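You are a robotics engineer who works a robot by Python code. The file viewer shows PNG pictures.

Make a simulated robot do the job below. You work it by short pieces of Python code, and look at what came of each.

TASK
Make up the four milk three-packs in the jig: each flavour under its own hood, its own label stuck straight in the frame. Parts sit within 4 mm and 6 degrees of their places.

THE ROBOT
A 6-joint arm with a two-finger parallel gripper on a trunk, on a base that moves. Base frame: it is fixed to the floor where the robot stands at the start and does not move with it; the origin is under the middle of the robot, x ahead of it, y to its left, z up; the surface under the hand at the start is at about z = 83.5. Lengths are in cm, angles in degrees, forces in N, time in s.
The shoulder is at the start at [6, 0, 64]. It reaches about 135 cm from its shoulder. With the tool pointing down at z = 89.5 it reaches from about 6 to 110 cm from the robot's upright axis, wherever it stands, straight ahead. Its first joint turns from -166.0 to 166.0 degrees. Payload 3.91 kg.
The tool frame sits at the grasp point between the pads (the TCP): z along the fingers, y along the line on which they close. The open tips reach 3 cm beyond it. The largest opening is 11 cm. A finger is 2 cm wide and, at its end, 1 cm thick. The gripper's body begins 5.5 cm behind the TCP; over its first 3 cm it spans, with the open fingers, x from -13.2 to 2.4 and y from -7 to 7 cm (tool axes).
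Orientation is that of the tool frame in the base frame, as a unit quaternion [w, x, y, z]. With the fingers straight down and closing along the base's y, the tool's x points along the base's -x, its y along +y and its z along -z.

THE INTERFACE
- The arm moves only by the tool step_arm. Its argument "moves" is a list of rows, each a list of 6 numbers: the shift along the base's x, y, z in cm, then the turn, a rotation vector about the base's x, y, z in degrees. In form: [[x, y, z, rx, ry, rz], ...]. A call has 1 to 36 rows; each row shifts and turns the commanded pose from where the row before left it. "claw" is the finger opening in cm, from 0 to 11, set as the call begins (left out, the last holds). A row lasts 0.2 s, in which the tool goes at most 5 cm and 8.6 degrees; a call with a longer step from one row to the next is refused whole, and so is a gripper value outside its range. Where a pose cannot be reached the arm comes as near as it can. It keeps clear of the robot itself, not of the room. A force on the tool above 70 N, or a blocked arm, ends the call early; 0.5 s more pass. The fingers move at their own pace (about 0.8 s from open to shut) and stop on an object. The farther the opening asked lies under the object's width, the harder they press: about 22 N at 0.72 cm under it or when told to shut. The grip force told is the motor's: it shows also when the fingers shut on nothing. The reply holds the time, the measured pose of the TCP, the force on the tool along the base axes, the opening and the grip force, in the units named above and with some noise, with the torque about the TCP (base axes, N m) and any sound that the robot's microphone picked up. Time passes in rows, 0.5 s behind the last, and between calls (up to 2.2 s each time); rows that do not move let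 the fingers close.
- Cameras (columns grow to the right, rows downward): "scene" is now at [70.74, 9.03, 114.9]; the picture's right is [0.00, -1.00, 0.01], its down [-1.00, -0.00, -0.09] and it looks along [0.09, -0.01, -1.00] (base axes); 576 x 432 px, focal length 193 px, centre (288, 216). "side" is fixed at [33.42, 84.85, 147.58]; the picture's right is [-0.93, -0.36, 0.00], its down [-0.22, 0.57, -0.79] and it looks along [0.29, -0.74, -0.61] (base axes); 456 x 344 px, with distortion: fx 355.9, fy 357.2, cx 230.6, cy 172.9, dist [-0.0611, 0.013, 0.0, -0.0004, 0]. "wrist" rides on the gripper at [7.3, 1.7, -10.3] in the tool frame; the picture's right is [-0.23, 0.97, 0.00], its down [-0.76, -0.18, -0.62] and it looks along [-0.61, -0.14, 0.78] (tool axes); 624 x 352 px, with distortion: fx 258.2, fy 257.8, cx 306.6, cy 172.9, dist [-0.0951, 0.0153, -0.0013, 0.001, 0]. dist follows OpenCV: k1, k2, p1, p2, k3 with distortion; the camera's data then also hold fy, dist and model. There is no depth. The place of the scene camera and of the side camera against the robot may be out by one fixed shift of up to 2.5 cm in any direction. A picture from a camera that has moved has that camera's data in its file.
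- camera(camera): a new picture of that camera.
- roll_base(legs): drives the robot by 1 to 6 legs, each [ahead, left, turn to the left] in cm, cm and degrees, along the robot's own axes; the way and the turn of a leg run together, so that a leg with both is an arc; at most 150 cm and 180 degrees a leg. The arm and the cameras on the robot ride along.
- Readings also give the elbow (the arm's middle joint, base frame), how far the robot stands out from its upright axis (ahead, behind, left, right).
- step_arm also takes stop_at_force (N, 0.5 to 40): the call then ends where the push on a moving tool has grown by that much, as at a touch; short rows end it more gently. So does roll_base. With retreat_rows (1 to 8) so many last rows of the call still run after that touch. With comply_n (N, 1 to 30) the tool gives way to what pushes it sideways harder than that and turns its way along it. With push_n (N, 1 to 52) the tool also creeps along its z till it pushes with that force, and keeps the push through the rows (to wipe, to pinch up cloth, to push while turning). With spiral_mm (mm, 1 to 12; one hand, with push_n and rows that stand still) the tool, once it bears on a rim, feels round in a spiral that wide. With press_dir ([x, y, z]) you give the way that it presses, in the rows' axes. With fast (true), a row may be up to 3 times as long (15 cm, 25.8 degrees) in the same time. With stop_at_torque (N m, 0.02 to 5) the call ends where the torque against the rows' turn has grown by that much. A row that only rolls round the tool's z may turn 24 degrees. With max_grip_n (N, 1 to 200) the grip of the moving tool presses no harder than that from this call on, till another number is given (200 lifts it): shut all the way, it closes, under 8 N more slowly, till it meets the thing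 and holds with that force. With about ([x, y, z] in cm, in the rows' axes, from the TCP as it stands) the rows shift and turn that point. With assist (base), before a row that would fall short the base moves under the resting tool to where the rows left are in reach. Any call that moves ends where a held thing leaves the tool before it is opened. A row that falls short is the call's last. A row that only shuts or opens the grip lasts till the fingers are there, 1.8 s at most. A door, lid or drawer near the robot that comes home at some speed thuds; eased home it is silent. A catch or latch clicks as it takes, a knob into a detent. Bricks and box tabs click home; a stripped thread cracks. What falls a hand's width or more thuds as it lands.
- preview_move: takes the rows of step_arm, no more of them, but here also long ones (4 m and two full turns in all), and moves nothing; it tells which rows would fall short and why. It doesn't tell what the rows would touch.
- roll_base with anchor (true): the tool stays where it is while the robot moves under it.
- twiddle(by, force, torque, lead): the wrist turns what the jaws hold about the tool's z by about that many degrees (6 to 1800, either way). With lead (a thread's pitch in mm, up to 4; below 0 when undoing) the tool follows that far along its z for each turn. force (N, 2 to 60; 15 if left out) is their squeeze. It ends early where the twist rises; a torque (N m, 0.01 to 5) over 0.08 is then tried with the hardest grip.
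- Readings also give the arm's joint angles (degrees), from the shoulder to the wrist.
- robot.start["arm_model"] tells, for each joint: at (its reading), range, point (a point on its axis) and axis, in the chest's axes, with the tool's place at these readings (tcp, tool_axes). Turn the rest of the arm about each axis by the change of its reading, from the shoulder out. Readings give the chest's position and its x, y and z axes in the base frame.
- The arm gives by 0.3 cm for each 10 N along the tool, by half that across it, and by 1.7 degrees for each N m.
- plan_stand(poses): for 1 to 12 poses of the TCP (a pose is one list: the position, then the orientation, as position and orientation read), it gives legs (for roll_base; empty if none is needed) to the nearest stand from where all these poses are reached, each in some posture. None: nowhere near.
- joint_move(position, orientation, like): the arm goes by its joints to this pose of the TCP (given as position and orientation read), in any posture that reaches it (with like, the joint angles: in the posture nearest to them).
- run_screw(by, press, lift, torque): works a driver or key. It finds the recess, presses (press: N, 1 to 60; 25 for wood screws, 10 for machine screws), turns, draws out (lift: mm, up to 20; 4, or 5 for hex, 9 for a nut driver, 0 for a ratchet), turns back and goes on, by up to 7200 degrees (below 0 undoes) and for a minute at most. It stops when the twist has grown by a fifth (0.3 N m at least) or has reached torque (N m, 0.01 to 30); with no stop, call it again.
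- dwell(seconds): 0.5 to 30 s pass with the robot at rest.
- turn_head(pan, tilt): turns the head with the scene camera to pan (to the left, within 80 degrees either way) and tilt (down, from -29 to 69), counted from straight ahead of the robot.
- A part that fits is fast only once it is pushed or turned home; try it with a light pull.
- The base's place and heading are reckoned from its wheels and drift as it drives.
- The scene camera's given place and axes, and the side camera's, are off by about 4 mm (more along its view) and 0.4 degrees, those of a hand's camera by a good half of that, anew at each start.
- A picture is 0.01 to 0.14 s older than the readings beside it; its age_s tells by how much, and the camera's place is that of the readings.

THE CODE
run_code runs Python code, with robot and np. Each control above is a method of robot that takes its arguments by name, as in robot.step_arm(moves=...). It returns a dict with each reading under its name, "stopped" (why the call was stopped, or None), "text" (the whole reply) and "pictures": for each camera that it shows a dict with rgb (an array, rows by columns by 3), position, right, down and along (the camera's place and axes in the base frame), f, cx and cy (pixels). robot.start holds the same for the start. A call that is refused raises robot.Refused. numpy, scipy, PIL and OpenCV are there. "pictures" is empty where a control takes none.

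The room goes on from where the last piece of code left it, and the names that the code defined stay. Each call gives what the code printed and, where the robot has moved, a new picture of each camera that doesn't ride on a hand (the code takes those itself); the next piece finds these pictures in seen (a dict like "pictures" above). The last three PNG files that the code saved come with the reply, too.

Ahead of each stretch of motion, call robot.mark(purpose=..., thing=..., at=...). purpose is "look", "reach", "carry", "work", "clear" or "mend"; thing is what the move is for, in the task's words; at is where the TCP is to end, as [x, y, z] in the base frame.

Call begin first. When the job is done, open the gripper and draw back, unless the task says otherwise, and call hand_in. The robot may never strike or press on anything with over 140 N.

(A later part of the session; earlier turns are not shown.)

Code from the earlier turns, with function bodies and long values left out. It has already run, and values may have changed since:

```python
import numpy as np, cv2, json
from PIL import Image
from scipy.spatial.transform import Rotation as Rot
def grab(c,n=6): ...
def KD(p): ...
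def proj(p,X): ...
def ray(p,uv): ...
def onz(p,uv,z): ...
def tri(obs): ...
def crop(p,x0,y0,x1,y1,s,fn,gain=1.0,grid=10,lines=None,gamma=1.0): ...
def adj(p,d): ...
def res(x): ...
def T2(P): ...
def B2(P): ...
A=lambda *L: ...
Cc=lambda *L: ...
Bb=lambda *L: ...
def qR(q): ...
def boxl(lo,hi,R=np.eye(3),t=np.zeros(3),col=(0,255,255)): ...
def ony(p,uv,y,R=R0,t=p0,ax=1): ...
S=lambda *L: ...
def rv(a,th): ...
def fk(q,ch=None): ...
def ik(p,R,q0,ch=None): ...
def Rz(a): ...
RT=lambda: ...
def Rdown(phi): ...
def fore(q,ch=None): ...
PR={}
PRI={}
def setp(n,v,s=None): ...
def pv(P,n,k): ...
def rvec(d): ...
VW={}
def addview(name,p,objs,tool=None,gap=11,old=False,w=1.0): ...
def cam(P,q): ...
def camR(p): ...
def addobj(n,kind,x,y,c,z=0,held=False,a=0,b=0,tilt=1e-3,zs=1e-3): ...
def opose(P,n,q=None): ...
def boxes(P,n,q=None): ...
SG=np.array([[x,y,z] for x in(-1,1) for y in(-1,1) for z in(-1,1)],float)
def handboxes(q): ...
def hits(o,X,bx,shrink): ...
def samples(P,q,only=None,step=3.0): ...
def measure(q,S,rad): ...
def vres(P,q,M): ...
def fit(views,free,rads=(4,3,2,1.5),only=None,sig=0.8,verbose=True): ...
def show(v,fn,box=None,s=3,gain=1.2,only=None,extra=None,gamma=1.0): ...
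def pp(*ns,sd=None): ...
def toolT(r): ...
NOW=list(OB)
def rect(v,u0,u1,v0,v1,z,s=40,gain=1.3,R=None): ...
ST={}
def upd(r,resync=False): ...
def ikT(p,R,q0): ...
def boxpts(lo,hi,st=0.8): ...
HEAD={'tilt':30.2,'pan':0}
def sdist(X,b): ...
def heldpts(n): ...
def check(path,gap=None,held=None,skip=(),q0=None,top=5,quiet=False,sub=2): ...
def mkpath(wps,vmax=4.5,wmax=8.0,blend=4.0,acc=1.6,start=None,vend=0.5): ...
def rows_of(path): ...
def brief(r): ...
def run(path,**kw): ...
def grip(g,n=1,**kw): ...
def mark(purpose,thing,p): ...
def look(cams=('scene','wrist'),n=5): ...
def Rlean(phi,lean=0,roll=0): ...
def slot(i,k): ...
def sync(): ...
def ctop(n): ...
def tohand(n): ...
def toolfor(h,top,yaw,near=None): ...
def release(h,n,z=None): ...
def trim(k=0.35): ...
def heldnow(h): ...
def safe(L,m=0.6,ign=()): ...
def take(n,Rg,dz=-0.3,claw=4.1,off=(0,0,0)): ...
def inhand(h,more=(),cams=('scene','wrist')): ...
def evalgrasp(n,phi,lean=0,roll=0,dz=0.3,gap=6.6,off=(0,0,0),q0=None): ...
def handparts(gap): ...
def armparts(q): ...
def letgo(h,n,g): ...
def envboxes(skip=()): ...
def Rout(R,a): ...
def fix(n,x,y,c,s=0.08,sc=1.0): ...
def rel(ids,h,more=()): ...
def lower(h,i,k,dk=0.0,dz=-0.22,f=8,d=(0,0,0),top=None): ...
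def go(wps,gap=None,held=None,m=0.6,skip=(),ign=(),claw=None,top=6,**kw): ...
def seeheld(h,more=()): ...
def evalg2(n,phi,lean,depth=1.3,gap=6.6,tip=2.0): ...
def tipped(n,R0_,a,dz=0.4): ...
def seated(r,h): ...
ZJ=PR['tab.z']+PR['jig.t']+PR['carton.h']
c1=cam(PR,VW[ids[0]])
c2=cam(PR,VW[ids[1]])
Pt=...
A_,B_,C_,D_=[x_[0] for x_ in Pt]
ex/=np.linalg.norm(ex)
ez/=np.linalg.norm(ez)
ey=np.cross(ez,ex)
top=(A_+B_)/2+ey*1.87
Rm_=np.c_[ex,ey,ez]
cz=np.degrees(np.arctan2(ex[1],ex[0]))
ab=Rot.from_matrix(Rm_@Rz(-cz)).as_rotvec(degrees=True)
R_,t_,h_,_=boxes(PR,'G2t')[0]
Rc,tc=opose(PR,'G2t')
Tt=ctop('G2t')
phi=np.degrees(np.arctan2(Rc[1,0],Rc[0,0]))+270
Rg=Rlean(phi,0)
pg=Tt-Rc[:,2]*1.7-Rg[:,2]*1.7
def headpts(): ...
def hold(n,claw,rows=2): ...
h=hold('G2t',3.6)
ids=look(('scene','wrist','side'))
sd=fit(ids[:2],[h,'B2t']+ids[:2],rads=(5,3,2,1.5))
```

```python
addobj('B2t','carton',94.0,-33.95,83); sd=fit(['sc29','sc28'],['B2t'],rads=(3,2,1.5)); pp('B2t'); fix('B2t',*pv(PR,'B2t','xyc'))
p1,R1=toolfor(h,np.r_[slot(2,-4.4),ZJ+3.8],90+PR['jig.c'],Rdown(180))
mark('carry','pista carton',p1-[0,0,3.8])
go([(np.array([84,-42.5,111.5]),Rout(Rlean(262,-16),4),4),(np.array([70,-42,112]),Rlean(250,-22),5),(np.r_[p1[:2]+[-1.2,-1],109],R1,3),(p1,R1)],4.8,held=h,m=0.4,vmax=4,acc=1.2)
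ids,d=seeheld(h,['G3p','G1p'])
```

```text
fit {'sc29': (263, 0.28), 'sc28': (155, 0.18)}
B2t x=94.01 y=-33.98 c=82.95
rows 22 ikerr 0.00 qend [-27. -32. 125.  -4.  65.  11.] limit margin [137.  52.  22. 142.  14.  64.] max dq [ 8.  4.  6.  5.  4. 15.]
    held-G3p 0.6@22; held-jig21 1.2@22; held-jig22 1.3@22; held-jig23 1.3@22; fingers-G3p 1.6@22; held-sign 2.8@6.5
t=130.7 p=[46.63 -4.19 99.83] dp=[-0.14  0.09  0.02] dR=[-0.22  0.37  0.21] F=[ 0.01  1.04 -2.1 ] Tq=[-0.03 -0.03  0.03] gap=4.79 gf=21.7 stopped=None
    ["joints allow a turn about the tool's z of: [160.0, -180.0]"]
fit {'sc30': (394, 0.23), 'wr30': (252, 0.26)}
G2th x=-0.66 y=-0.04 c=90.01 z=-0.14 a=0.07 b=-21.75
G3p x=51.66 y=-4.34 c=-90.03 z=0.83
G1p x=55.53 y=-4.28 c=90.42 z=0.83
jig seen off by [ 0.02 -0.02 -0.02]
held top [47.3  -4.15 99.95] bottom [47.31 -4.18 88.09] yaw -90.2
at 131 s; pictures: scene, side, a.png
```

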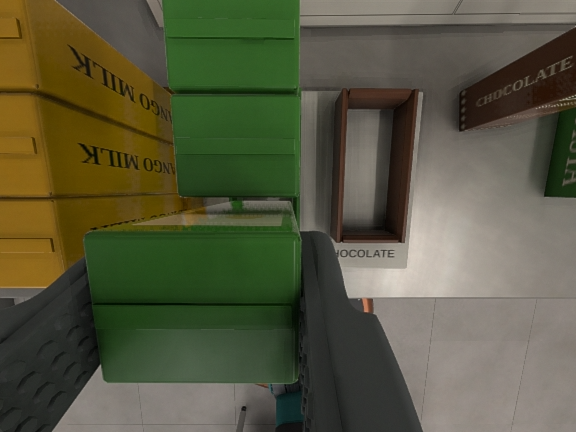

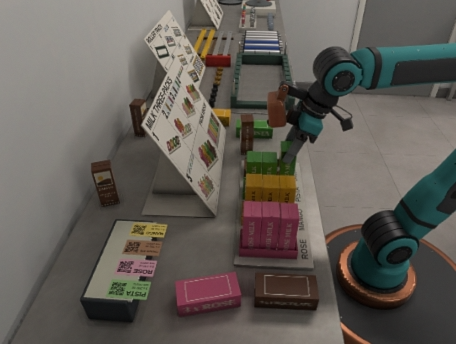

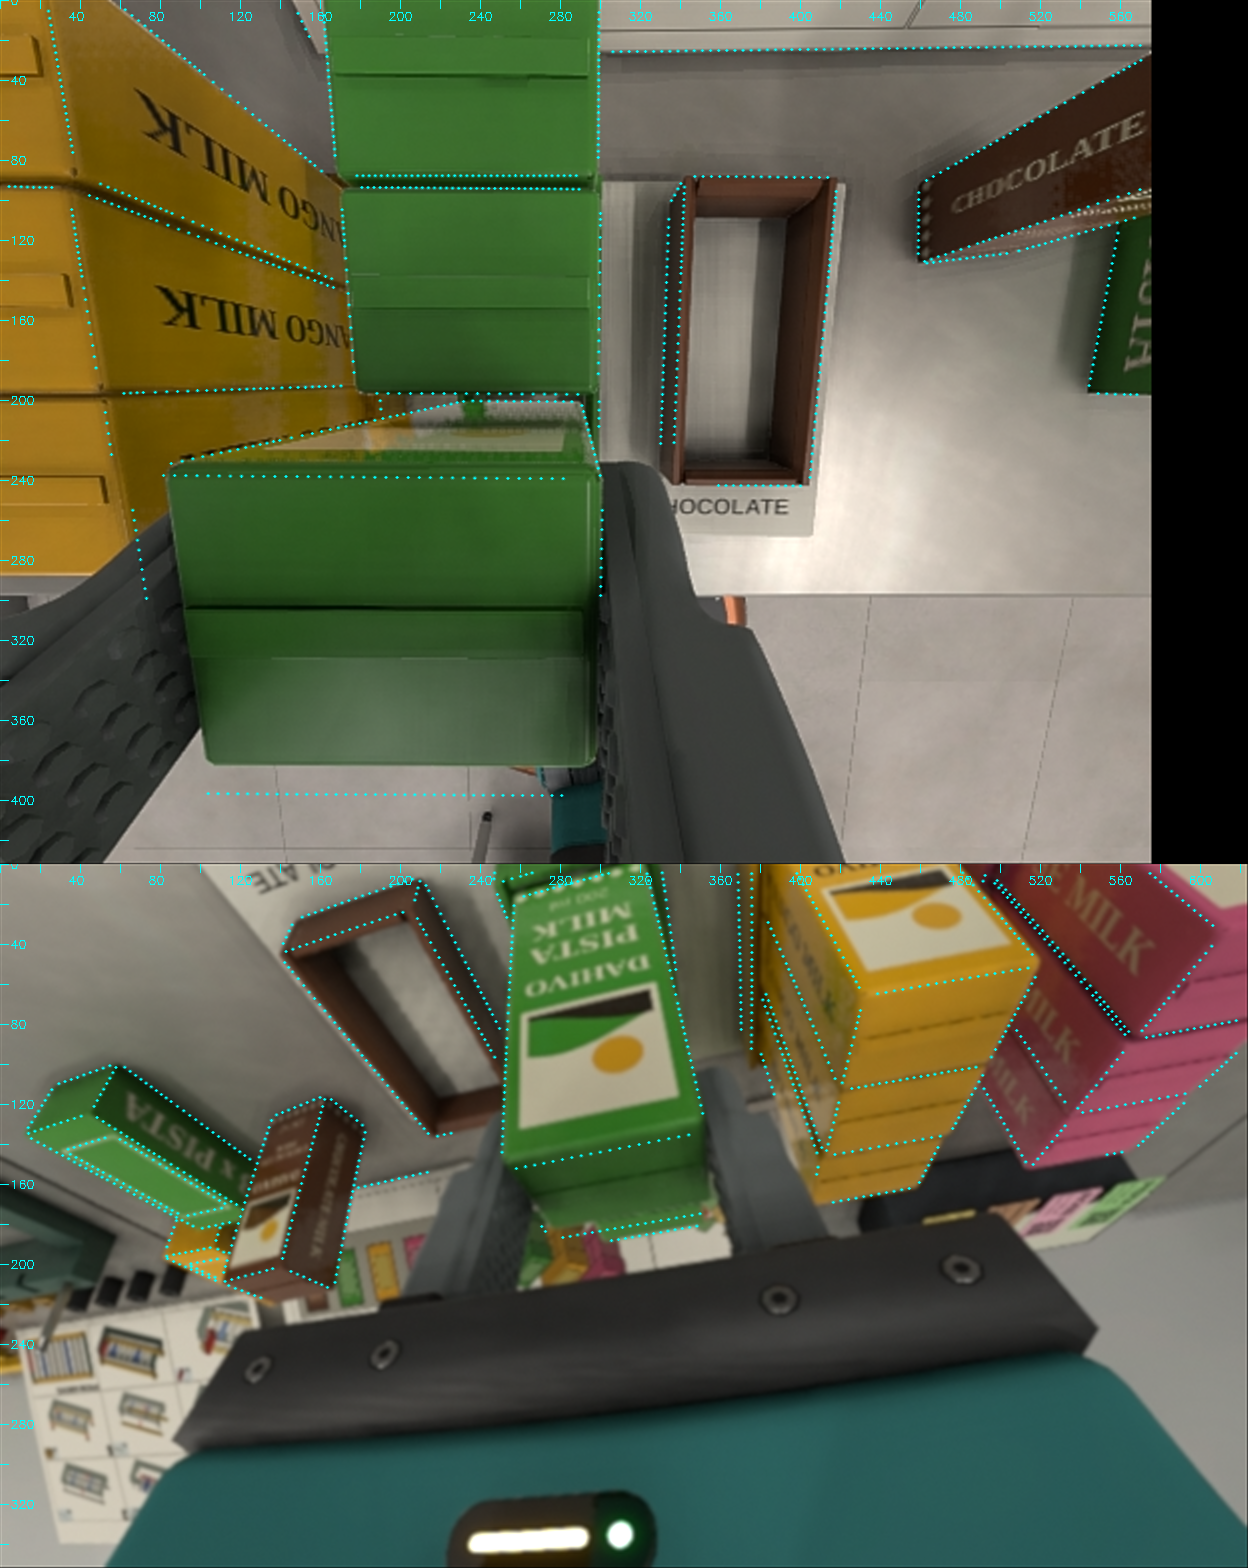

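```python
PR[h+'.z']=-0.35; PR[h+'.x']=-0.65
sd=fit(ids,[h],rads=(10,7,4,2.5,1.5),only=[h]); pp(h); heldnow(h)
sv=dict(PR); 
for v in(['wr30'],['wr29'],['sc29','wr29']):
    fit(v,[h],rads=(8,4,2.5,1.5),only=[h]); pp(h); PR.update(sv)
show(ids[0],'a.png',(40,150,340,432),4,only=[h]); show(ids[1],'b.png',(220,0,400,210),5,only=[h])
```

```text
fit {'sc30': (151, 0.44), 'wr30': (116, 0.32)}
G2th x=-0.61 y=-0.02 c=89.72 z=-0.44 a=0.02 b=-22.29
held top [47.36 -4.17 99.65] bottom [47.26 -4.19 87.79] yaw -90.5
fit {'wr30': (118, 0.21)}
G2th x=-0.58 y=-0.03 c=90.00 z=-0.39 a=-0.05 b=-21.94
fit {'wr29': (120, 0.22)}
G2th x=-0.61 y=0.00 c=90.00 z=-0.11 a=0.11 b=-22.27
fit {'sc29': (91, 0.16), 'wr29': (122, 0.27)}
G2th x=-0.60 y=-0.02 c=90.51 z=-0.10 a=0.18 b=-22.15
at 131 s; pictures: a.png, b.png
```

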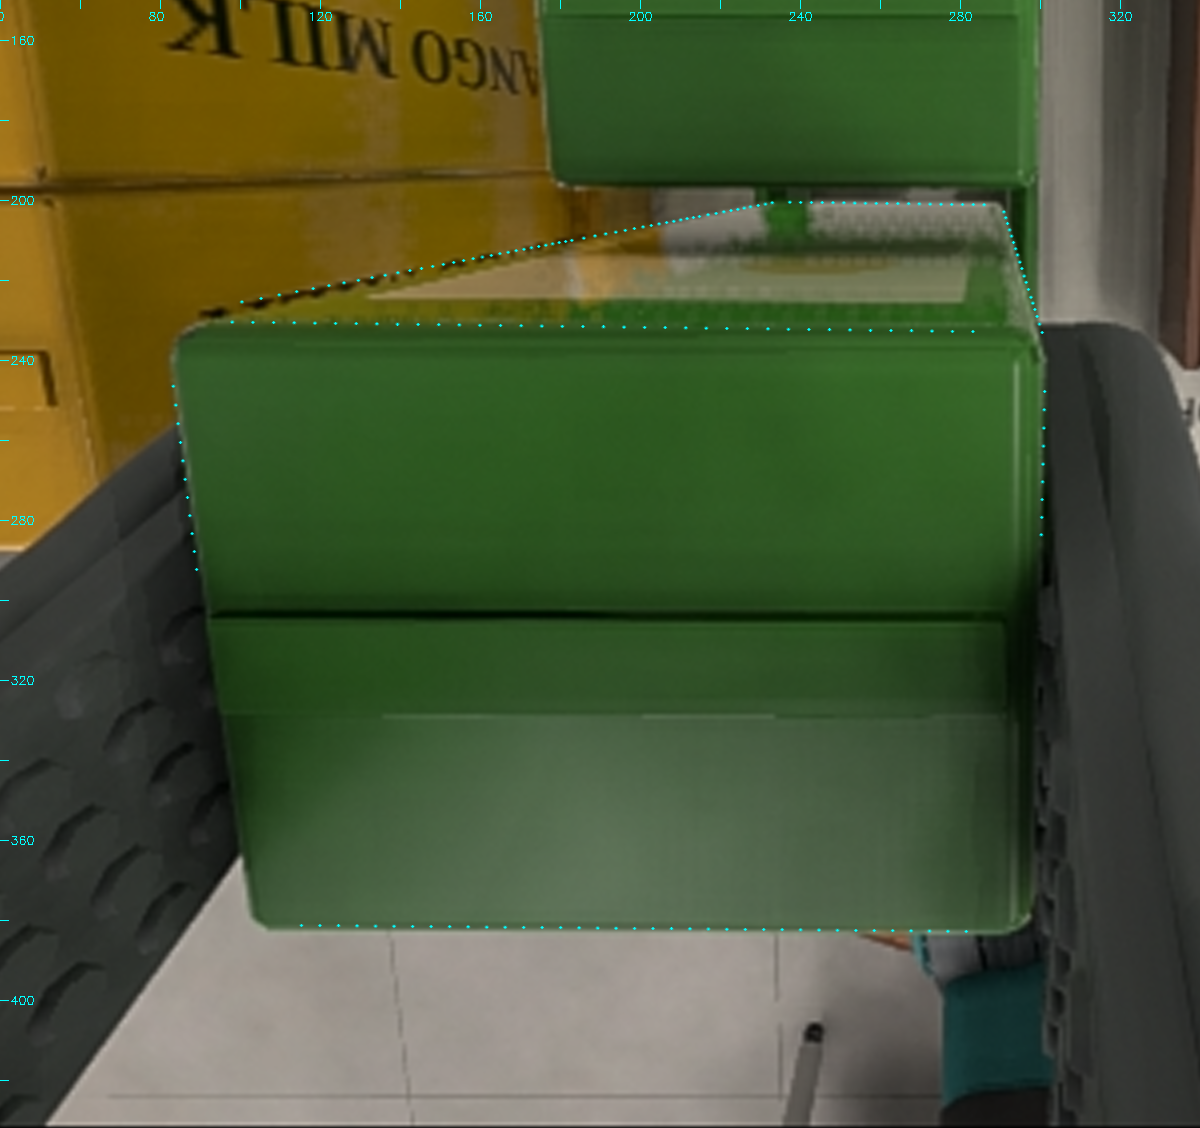

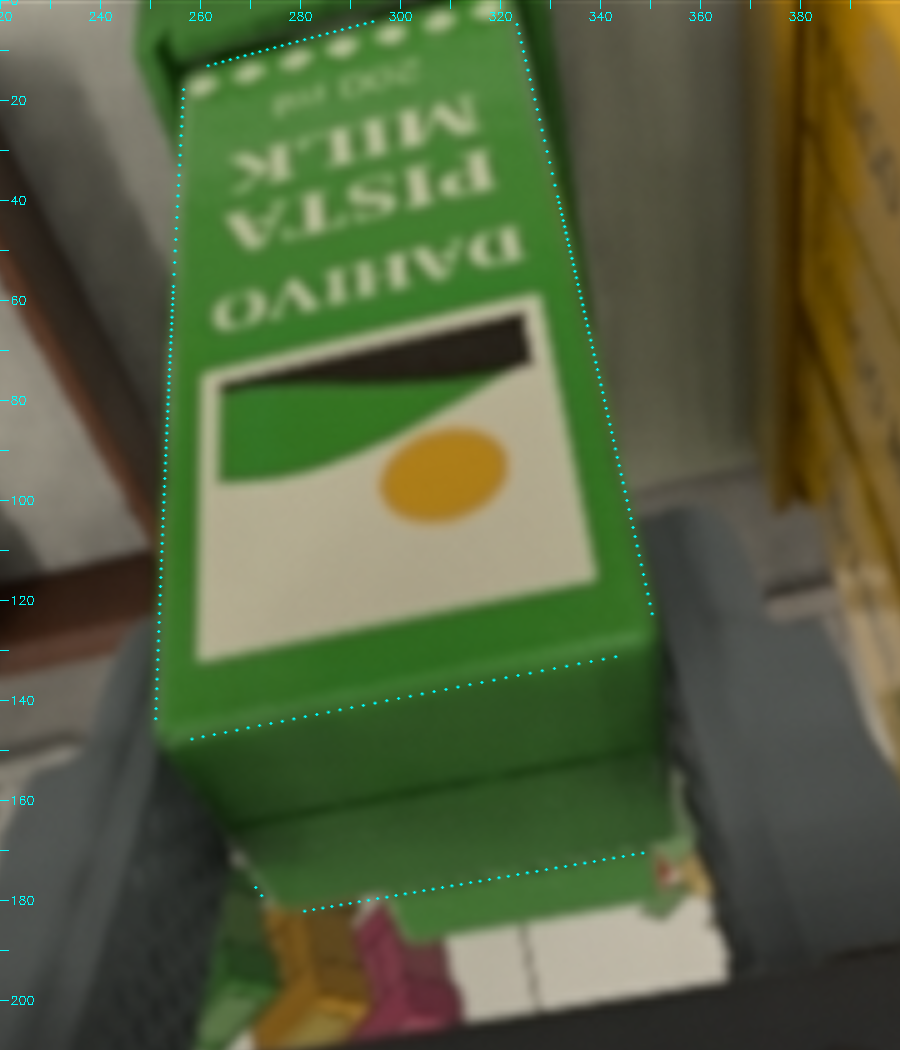

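```python
PR[h+'.b']=-22.1; PR[h+'.c']=90
r=lower(h,2,-3.9,-0.04,d=d,dz=-0.2)
ids=look(); sd=fit(ids,[h,'G3p','G1p'],rads=(8,4,2.5,1.5),only=[h,'G3p','G1p']); pp(h,'G3p','G1p'); heldnow(h)
show(ids[0],'a.png',s=2)
```

```text
t=132.6 p=[47.11 -4.31 96.35] dp=[-0.04 -0.01  0.23] dR=[ 0.   -0.52 -0.19] F=[ 2.73 -0.32  2.9 ] Tq=[ 0.04 -0.18  0.12] gap=4.79 gf=21.9 stopped=None
    ["joints allow a turn about the tool's z of: [160.0, -180.0]"]
held top [47.85 -4.3  96.18] bottom [47.96 -4.3  84.32] yaw -90.2
target [47.86 -4.27] 96.14418824898236
fit {'sc31': (255, 0.33), 'wr31': (84, 0.31)}
G2th x=-0.53 y=-0.04 c=89.56 z=-0.43 a=-0.23 b=-22.91
G3p x=51.65 y=-4.33 c=-89.83 z=0.83
G1p x=55.49 y=-4.37 c=90.40 z=0.83
held top [47.76 -4.28 96.16] bottom [47.7  -4.23 84.3 ] yaw -90.6
at 133 s; pictures: scene, side, a.png
```

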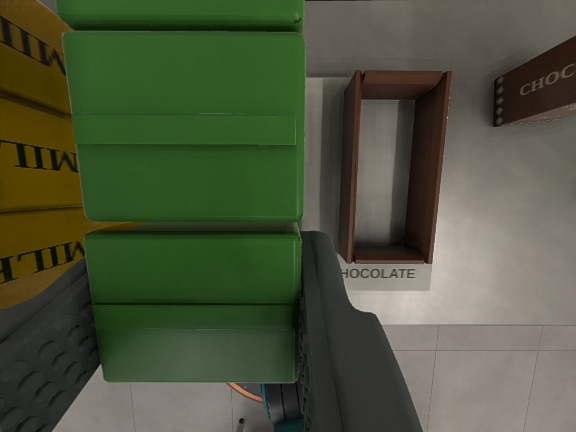

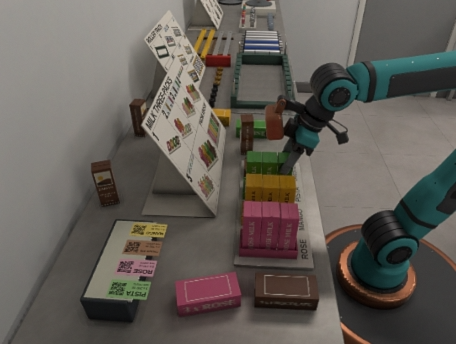

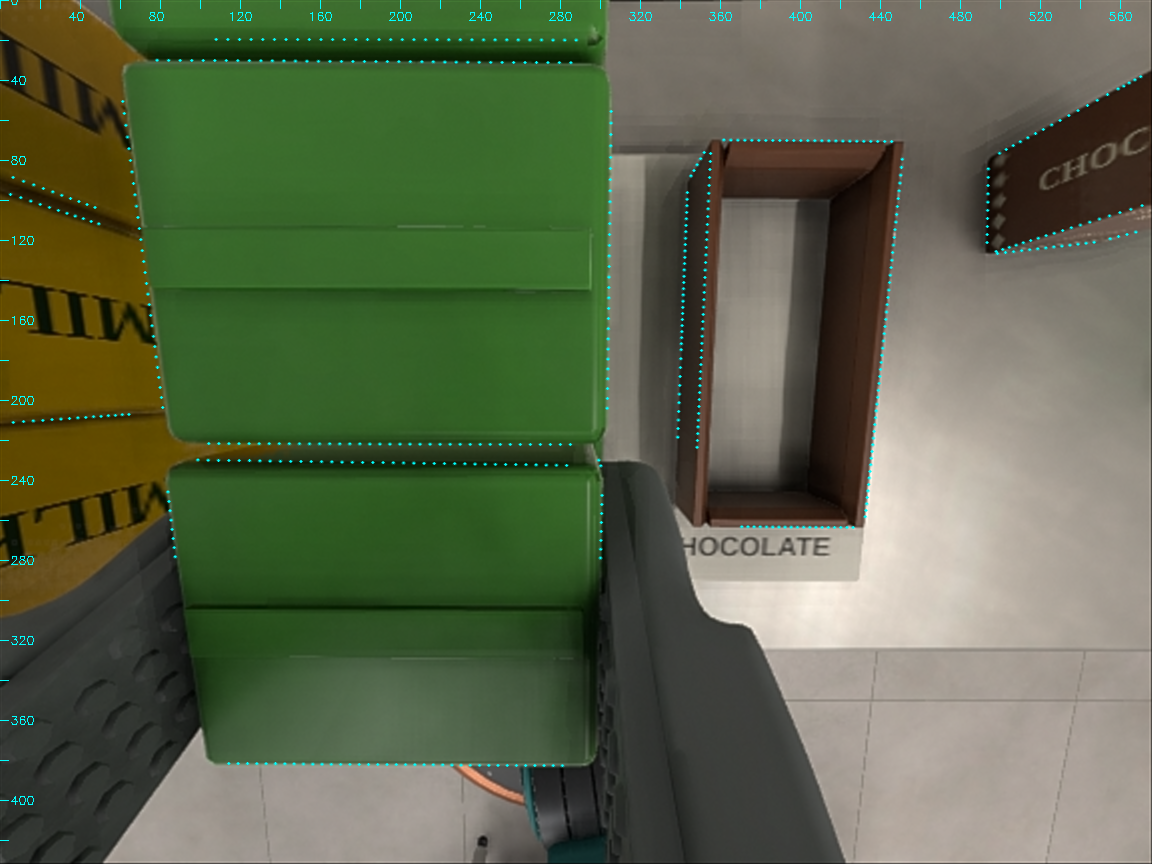

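```python
letgo(h,'G2p',6.6)
Rg=Rdown(PR['B2t.c']+180); pg=ctop('B2t')+[0,0,0.15]
mark('reach','chocolate carton',pg)
go([(ST['cp']-ST['cR'][:,2]*2+[0,0,7],ST['cR'],4),(np.array([68,-19,116.5]),Rout(Rdown(220),10),8),(np.array([89,-32,116]),Rout(Rg,7),6),(pg+[-0.15,0,8],Rg,2),(pg,Rg)],6.4,m=0.7,claw=6.4)
h=hold('B2t',2.6)
p1,R1=toolfor(h,np.r_[slot(3,3.8),ZJ+3.8],90+PR['jig.c'],Rdown(270))
Rm=Rdown(266)
mark('carry','chocolate carton',p1-[0,0,3.8])
go([(ST['cp']+[-0.4,0,6],ST['cR'],3),(np.array([88.5,-30,117]),Rout(Rm,9),5),(np.array([84,-26,125.3]),Rout(Rm,15),3),(np.array([73,-20,125.3]),Rout(Rm,10),4),(np.array([57.5,-14,112]),R1,6),(p1+[0,0,3],R1,2),(p1,R1)],3.8,held=h,m=0.5,vmax=4.0,acc=1.0)
def seeheld(h,more=()):
    ids=look(); fit(ids,[h],rads=(10,6,3),only=[h],verbose=False); d=rel(ids,h,more); heldnow(h)
    Image.fromarray(np.vstack([np.pad(show(i,None,s=2),((0,0),(0,1248-2*VW[i]['rgb'].shape[1]),(0,0))) for i in ids[:2]])).save('a.png'); return ids,d
ids,d=seeheld(h)
```

```text
set at [47.76 -4.28 96.16] -90.6
t=134.0 p=[47.13 -4.37 96.39] dp=[-0.03 -0.07  0.27] dR=[ 0.19 -0.78 -0.16] F=[ 0.05  0.51 -0.3 ] Tq=[-0.03  0.02  0.02] gap=6.56 gf=0.1 stopped=None
    ['mean force: [0.15, 0.45, -0.09]', "joints allow a turn about the tool's z of: [160.0, -180.0]"]
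rows 21 ikerr 0.00 qend [  -0.   27.   67.    0.   86. -100.] limit margin [137.  52.  19. 160.  18.  72.] max dq [ 5.  5.  7.  3.  4. 12.]
    fingers-G2p 0.8@0; fingers-G3p 1.0@0; fingers-B2t 1.3@19; body-wall 1.3@21; wrist-wall 1.3@21; forearm-sign 1.6@21
t=139.3 p=[ 93.93 -34.05  95.38] dp=[-0.08 -0.08 -0.08] dR=[-0.03 -0.16 -0.23] F=[-0.74  0.33  0.7 ] Tq=[-0.01  0.02  0.01] gap=6.38 gf=0.0 stopped=None
    ["joints allow a turn about the tool's z of: [270.0, -70.0]"]
t=140.3 p=[ 93.91 -33.92  95.41] dp=[-0.07  0.08 -0.02] dR=[-0.02 -0.1  -0.15] F=[ 1.82  0.49 -0.2 ] Tq=[ 0.01 -0.06 -0.01] gap=3.77 gf=22.6 stopped=None
    ['mean force: [0.14, 0.05, 0.17]', "joints allow a turn about the tool's z of: [270.0, -70.0]"]
in hand [ 0.04  0.1  -0.1 ] -179.8 [-0.16  0.01  0.  ]
rows 24 ikerr 0.00 qend [-11. -15. 112.  -0.  83. -96.] limit margin [153.  69.  35. 160.  16.  71.] max dq [1. 4. 6. 1. 3. 1.]
    held-jig32 1.3@24; held-jig33 1.3@24; held-jig30 1.3@24; body-wall 1.3@0; wrist-wall 1.4@0; forearm-sign 1.6@0
t=145.7 p=[ 55.55 -13.62 100.11] dp=[-0.01  0.1   0.07] dR=[0.29 0.2  0.  ] F=[ 0.62  0.33 -3.  ] Tq=[-0.    0.02  0.03] gap=3.77 gf=22.6 stopped=None
    ["joints allow a turn about the tool's z of: [260.0, -70.0]"]
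fit {'sc32': (182, 0.24), 'wr32': (219, 0.37)}
B2th x=0.10 y=-0.01 c=-180.13 z=-0.19 a=-0.02 b=0.15
jig seen off by [ 0.04 -0.04 -0.01]
held top [ 55.54 -13.71  99.92] bottom [ 55.5  -13.62  88.06] yaw 89.9
at 146 s; pictures: scene, side, a.png
```

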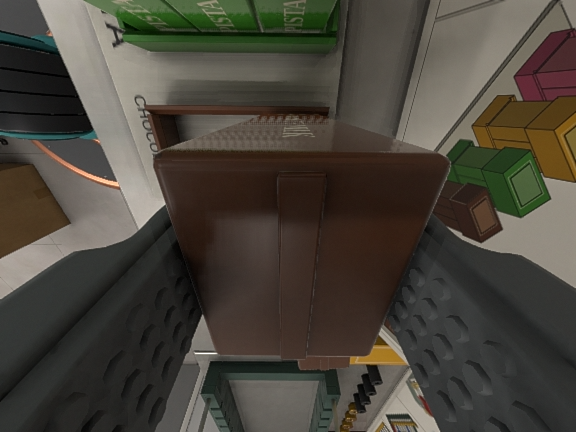

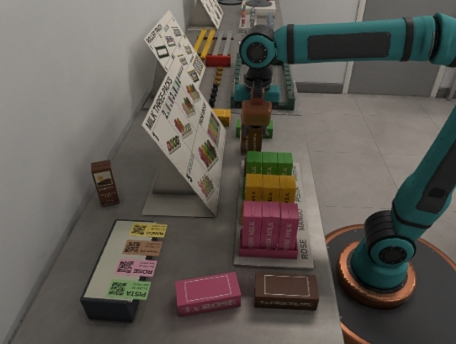

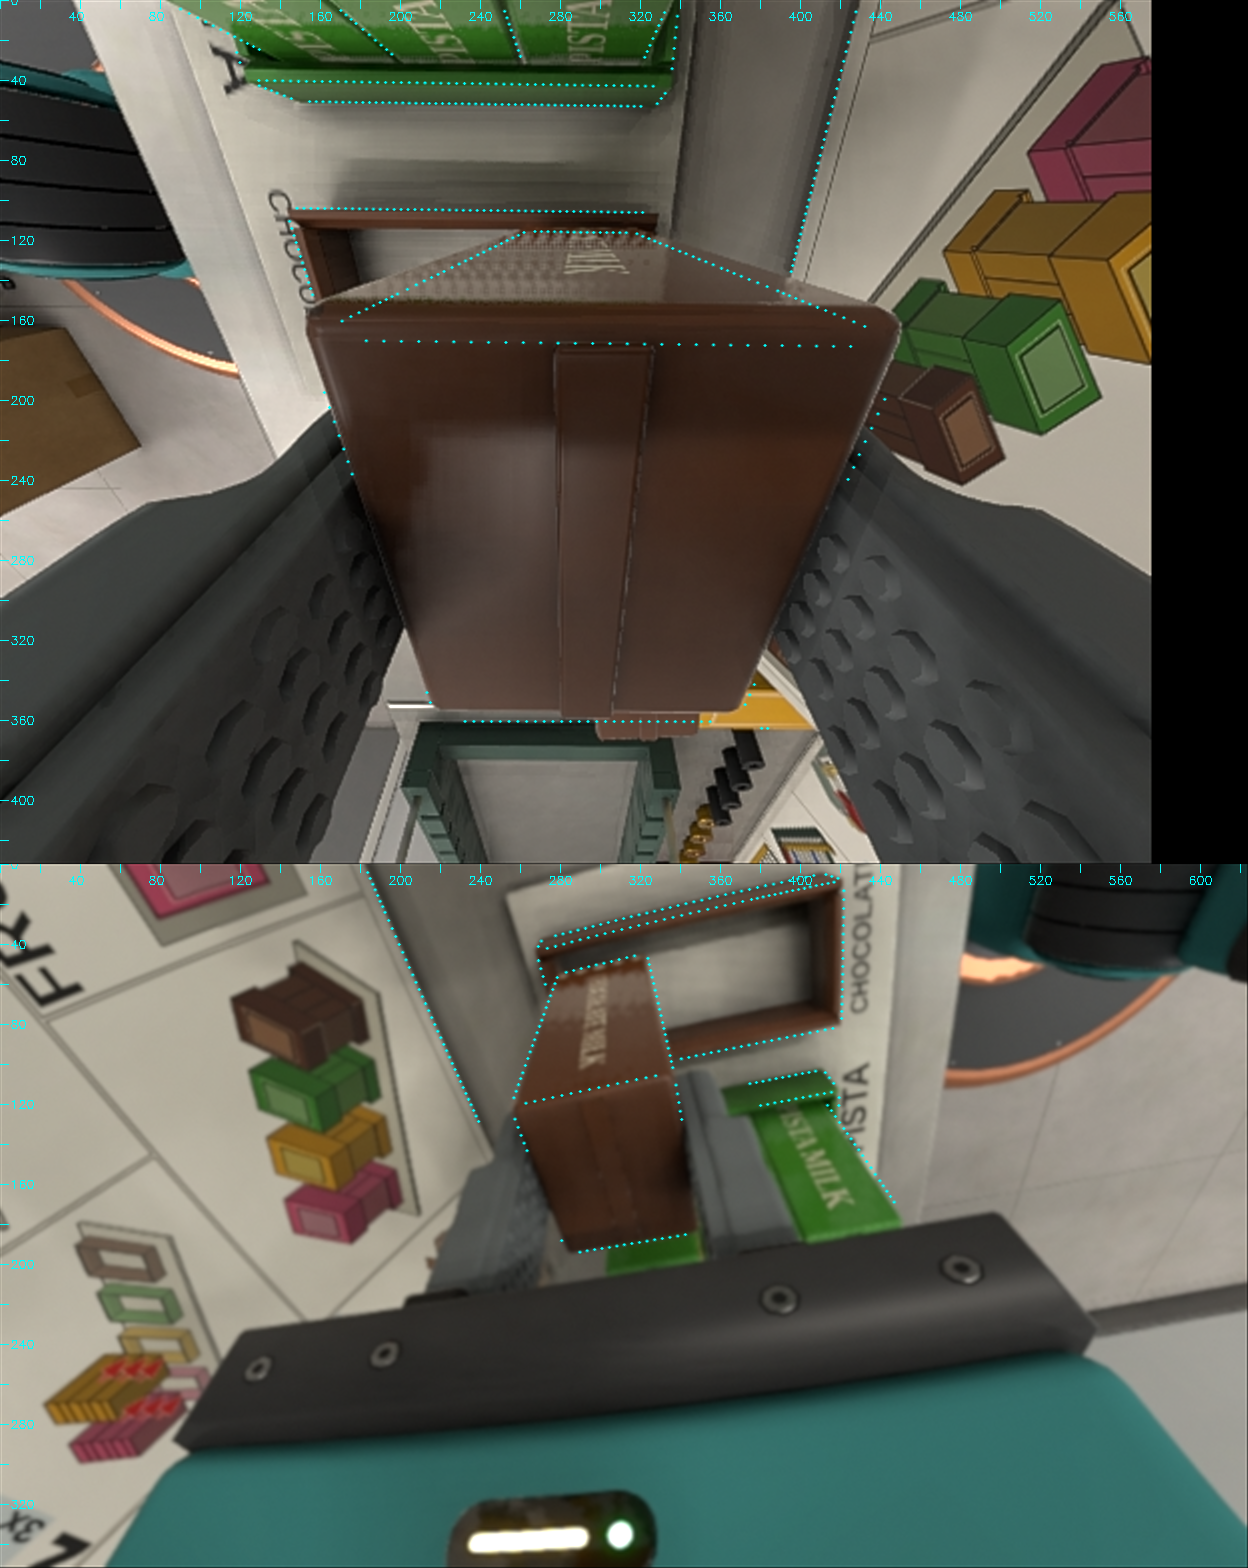

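```python
PR[h+'.x']=0.02; PR[h+'.b']=-0.15; PR[h+'.z']=-0.26
sd=fit(ids,[h],rads=(3,2,1.5),only=[h]); pp(h)
r=lower(h,3,3.88,-0.08,d=d); seated(r,h)
letgo(h,'B2p',7.0)
Rg=Rdown(PR['B3.c']+90); pg=ctop('B3')+[0,0,-0.2]
mark('reach','chocolate carton',pg)
go([(ST['cp']+[0,0,6.5],ST['cR'],3),(pg+[0,0,7.5],Rg,3),(pg,Rg)],7.0)
h=hold('B3',3.6)
p1,R1=toolfor(h,np.r_[slot(3,-0.55),ZJ+3.8],90+PR['jig.c'],Rdown(180))
mark('carry','chocolate carton',p1-[0,0,3.8])
go([(ST['cp']+[-0.5,0,6],ST['cR'],2.5),(p1+[-0.6,-7,1.3],R1,2.5),(p1,R1)],4.8,held=h,m=0.4,acc=1.0,vmax=3.5)
ids,d=seeheld(h,['B2p'])
```

```text
fit {'sc32': (80, 0.4), 'wr32': (81, 0.34)}
B2th x=0.03 y=-0.03 c=-179.79 z=-0.26 a=0.31 b=0.54
t=147.6 p=[ 55.67 -13.86  96.37] dp=[-0.03 -0.09  0.19] dR=[ 0.24 -0.1   0.28] F=[-0.32 -0.01 -0.2 ] Tq=[0.03 0.1  0.01] gap=3.77 gf=22.5 stopped=None
    ["joints allow a turn about the tool's z of: [260.0, -70.0]"]
held top [ 55.65 -13.9   96.11] bottom [ 55.67 -13.85  84.26] yaw 90.3
target [ 55.64 -13.76] 96.14418824898236
set at [ 55.65 -13.9   96.11] 90.3
t=148.3 p=[ 55.59 -13.86  96.25] dp=[-0.12 -0.09  0.07] dR=[-0.24 -0.03 -0.2 ] F=[-0.57 -0.14 -0.3 ] Tq=[-0.   -0.01 -0.04] gap=7.0 gf=0.1 stopped=None
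    ['mean force: [0.08, -0.4, -0.13]', "joints allow a turn about the tool's z of: [260.0, -70.0]"]
rows 16 ikerr 0.00 qend [  3. -10. 113.   0.  77. -27.] limit margin [153.  69.  31. 163.  29.  76.] max dq [1. 1. 3. 0. 3. 7.]
    fingers-B3 1.1@14; fingers-B2p 1.6@0; head-G1p 3.2@0; head-G3p 3.3@0; head-B2p 4.1@0; head-B3 4.1@16
t=151.9 p=[ 58.02 -25.31  95.14] dp=[0.09 0.17 0.03] dR=[ 0.02  0.23 -0.1 ] F=[ 0.35  0.1  -0.1 ] Tq=[-0.01  0.01  0.  ] gap=7.0 gf=0.0 stopped=None
    ["joints allow a turn about the tool's z of: [190.0, -140.0]"]
t=152.6 p=[ 58.01 -25.36  95.13] dp=[0.04 0.06 0.01] dR=[ 0.01  0.15 -0.07] F=[-0.44 -0.07 -0.5 ] Tq=[0.03 0.04 0.  ] gap=4.79 gf=21.8 stopped=None
    ['mean force: [0.19, -0.06, 0.07]', "joints allow a turn about the tool's z of: [190.0, -140.0]"]
in hand [0.09 0.12 0.18] -89.9 [0.05 0.22 0.  ]
rows 10 ikerr 0.00 qend [-10. -19. 115.  -0.  84.  -7.] limit margin [154.  65.  32. 164.  30. 145.] max dq [3. 3. 2. 0. 3. 4.]
    held-B2p 0.7@10; held-jig32 1.3@10; held-jig33 1.3@10; fingers-B2p 1.6@10; fingers-G3p 3.7@10; held-jig31 3.7@8
t=155.1 p=[ 51.17 -13.72  99.7 ] dp=[-0.13  0.04 -0.06] dR=[-0.1  -0.09  0.28] F=[ 0.45 -0.24 -2.2 ] Tq=[-0.02  0.02  0.  ] gap=4.79 gf=22.8 stopped=None
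    ["joints allow a turn about the tool's z of: [180.0, -160.0]"]
fit {'sc33': (212, 0.33), 'wr33': (133, 0.27)}
B3h x=0.07 y=0.12 c=-90.09 z=0.27 a=0.47 b=1.49
B2p x=55.67 y=-13.87 c=89.12 z=0.83
jig seen off by [ 0.12 -0.12  0.06]
held top [ 51.1  -13.84  99.97] bottom [ 51.38 -13.96  88.12] yaw 90.2
at 155 s; pictures: scene, side, a.png
```

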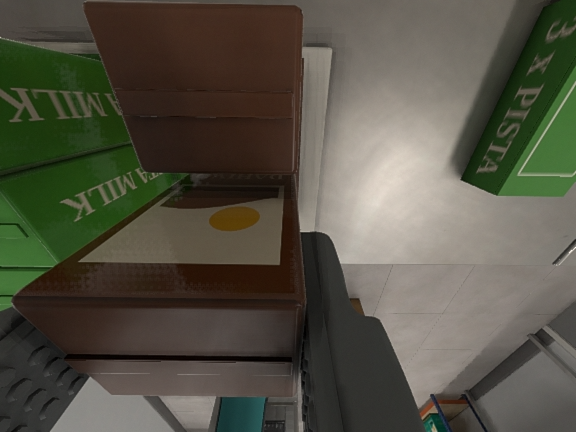

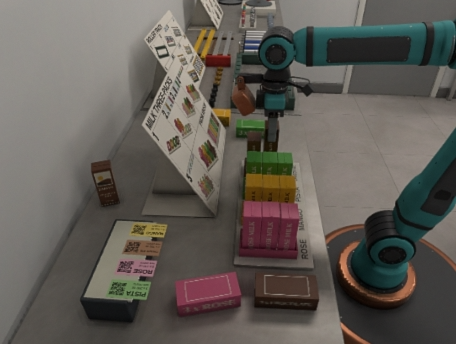

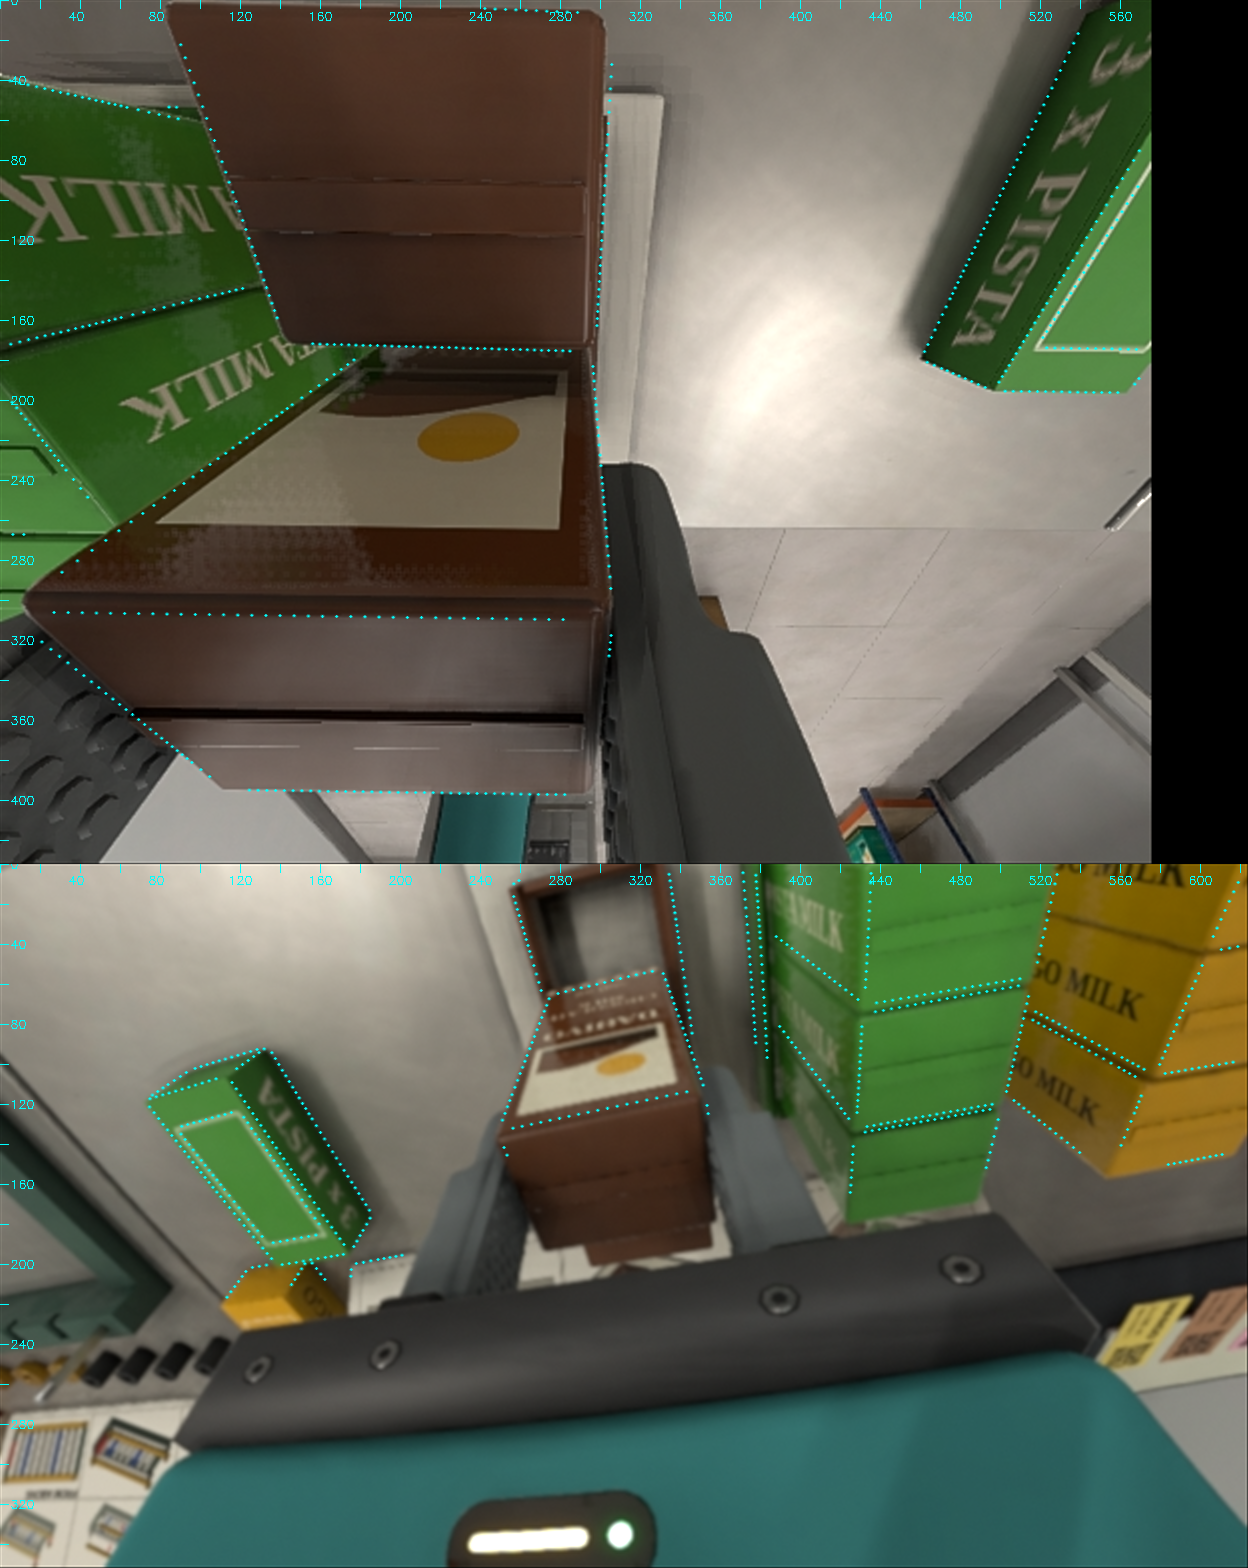

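```python
for k,v in dict(x=0.07,y=0.02,z=0.2,a=0.05,b=0.3,c=-90).items(): PR[h+'.'+k]=v
r=lower(h,3,0.06,-0.35,dz=-0.2); seated(r,h)
for phi in(111,291):
    for lean in(-10,0,8,12): evalgrasp('B1',phi,lean,dz=0.1,gap=6.8)
```

```text
t=157.2 p=[ 51.89 -13.95  95.9 ] dp=[ 0.   -0.22  0.16] dR=[ 0.11  0.02 -0.17] F=[-0.76 -0.08  2.2 ] Tq=[ 0.06 -0.04  0.02] gap=4.79 gf=21.8 stopped=None
    ["joints allow a turn about the tool's z of: [180.0, -160.0]"]
held top [ 51.82 -13.98  96.1 ] bottom [ 51.82 -13.95  84.24] yaw 89.8
target [ 51.82 -13.76] 96.14418824898236
B1 111 -10 0 [-27.  22.  75. -10.  82.  80.] 0.0 head-wall 1.0@0; forearm-sign 1.8@0; body-wall 1.9@0; fingers-wall 2.5@0
B1 111 0 0 [-24.  23.  73.  -0.  84.  76.] 0.0 head-wall 0.3@0; body-wall 1.5@0; forearm-sign 2.0@0; wrist-wall 2.2@1
B1 111 8 0 [-22.  24.  72.   8.  87.  73.] 0.0 head-wall -0.1@0; body-wall 0.9@0; wrist-wall 1.2@3; forearm-sign 1.9@0
B1 111 12 0 [-21.  24.  71.  11.  88.  72.] 0.0 head-wall -0.3@0; body-wall 0.6@0; wrist-wall 0.7@3; forearm-sign 1.7@0
B1 291 -10 0 [ -21.   24.   72.   10.   87. -107.] 0.0 body-wall 0.7@0; wrist-wall 0.9@3; forearm-sign 1.8@0; fingers-wall 1.9@0
B1 291 0 0 [ -24.   23.   73.   -0.   84. -104.] 0.0 body-wall 1.5@0; forearm-sign 2.0@0; wrist-wall 2.2@1; fingers-wall 2.4@0
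B1 291 8 0 [ -26.   22.   74.   -8.   82. -101.] 0.0 body-wall 1.8@0; forearm-sign 1.9@0; fingers-wall 2.5@0; wrist-wall 3.2@0
B1 291 12 0 [-27.  22.  75. -12.  81. -99.] 0.0 forearm-sign 1.6@0; body-wall 2.0@0; fingers-wall 2.5@0; wrist-wall 3.6@0
at 157 s; pictures: scene, side
```

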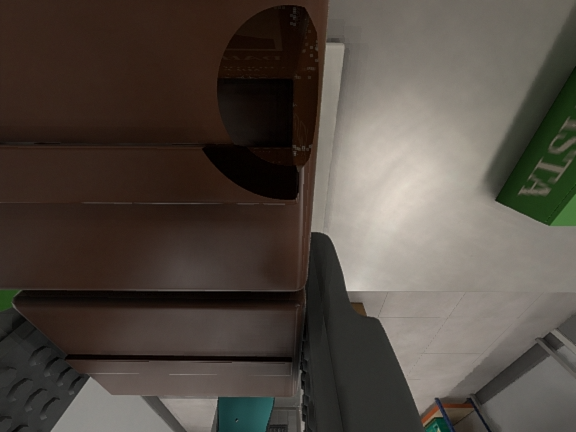

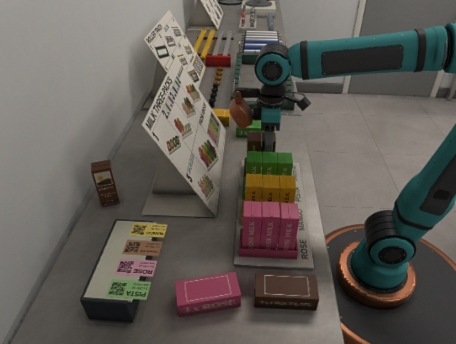

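```python
letgo(h,'B3p',6.9)
Rg=Rdown(PR['B1.c']+270); pg=ctop('B1')+[0,0,0.1]
mark('reach','chocolate carton',pg)
go([(ST['cp']+[0,0,9],ST['cR'],4),(np.array([68,-7,116.5]),Rout(Rdown(235),6),8),(np.array([89,0,116]),Rout(Rg,7),6),(pg+[-0.15,0,8],Rg,2),(pg+[0,0,4.5],Rg)],6.9,m=0.7)
ids=look()
for k in 'xy': PRI['B1.'+k]=(PR['B1.'+k],0.3)
PRI['B1.c']=(PR['B1.c'],3)
sd=fit(ids,['B1']+ids,rads=(5,3,2,1.5)); pp('B1',*ids,sd=sd)
show(ids[0],'a.png',s=2,gain=1.5);show(ids[1],'b.png',s=2,gain=1.4)
```

```text
set at [ 51.82 -13.98  96.1 ] 89.8
t=157.8 p=[ 51.7  -13.89  95.74] dp=[-0.19 -0.15 -0.  ] dR=[ 0.11  0.02 -0.17] F=[-0.09 -0.29  0.4 ] Tq=[-0.02 -0.    0.  ] gap=6.87 gf=0.0 stopped=None
    ['mean force: [0.4, -0.09, 0.86]', "joints allow a turn about the tool's z of: [180.0, -160.0]"]
rows 22 ikerr 0.00 qend [ -24.   23.   68.   -0.   89. -104.] limit margin [140.  65.  28. 163.  19.  68.] max dq [2. 3. 5. 0. 4. 7.]
    fingers-B3p 0.8@0; fingers-B2p 1.3@0; body-wall 1.5@22; fingers-B1 1.9@22; fingers-G3p 2.1@0; fingers-G1p 2.2@0
t=162.9 p=[93.47  0.9  99.76] dp=[-0.13  0.1  -0.15] dR=[-0.16 -0.17  0.03] F=[-0.75 -0.4   1.  ] Tq=[-0.01 -0.01 -0.02] gap=6.87 gf=0.0 stopped=None
    ["joints allow a turn about the tool's z of: [270.0, -60.0]"]
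fit {'sc34': (112, 0.82), 'wr34': (71, 0.27)}
B1 x=93.58(0.03) y=0.81(0.03) c=21.52(0.32)
sc34 x=0.00(0.03) y=-0.02(0.03) z=0.01(0.02) a=-0.01(0.06) b=-0.00(0.06) c=-0.00(0.06)
wr34 x=-0.00(0.03) y=0.02(0.03) z=0.03(0.04) a=0.02(0.06) b=0.00(0.06) c=-0.00(0.06)
at 163 s; pictures: scene, side, a.png, b.png
```

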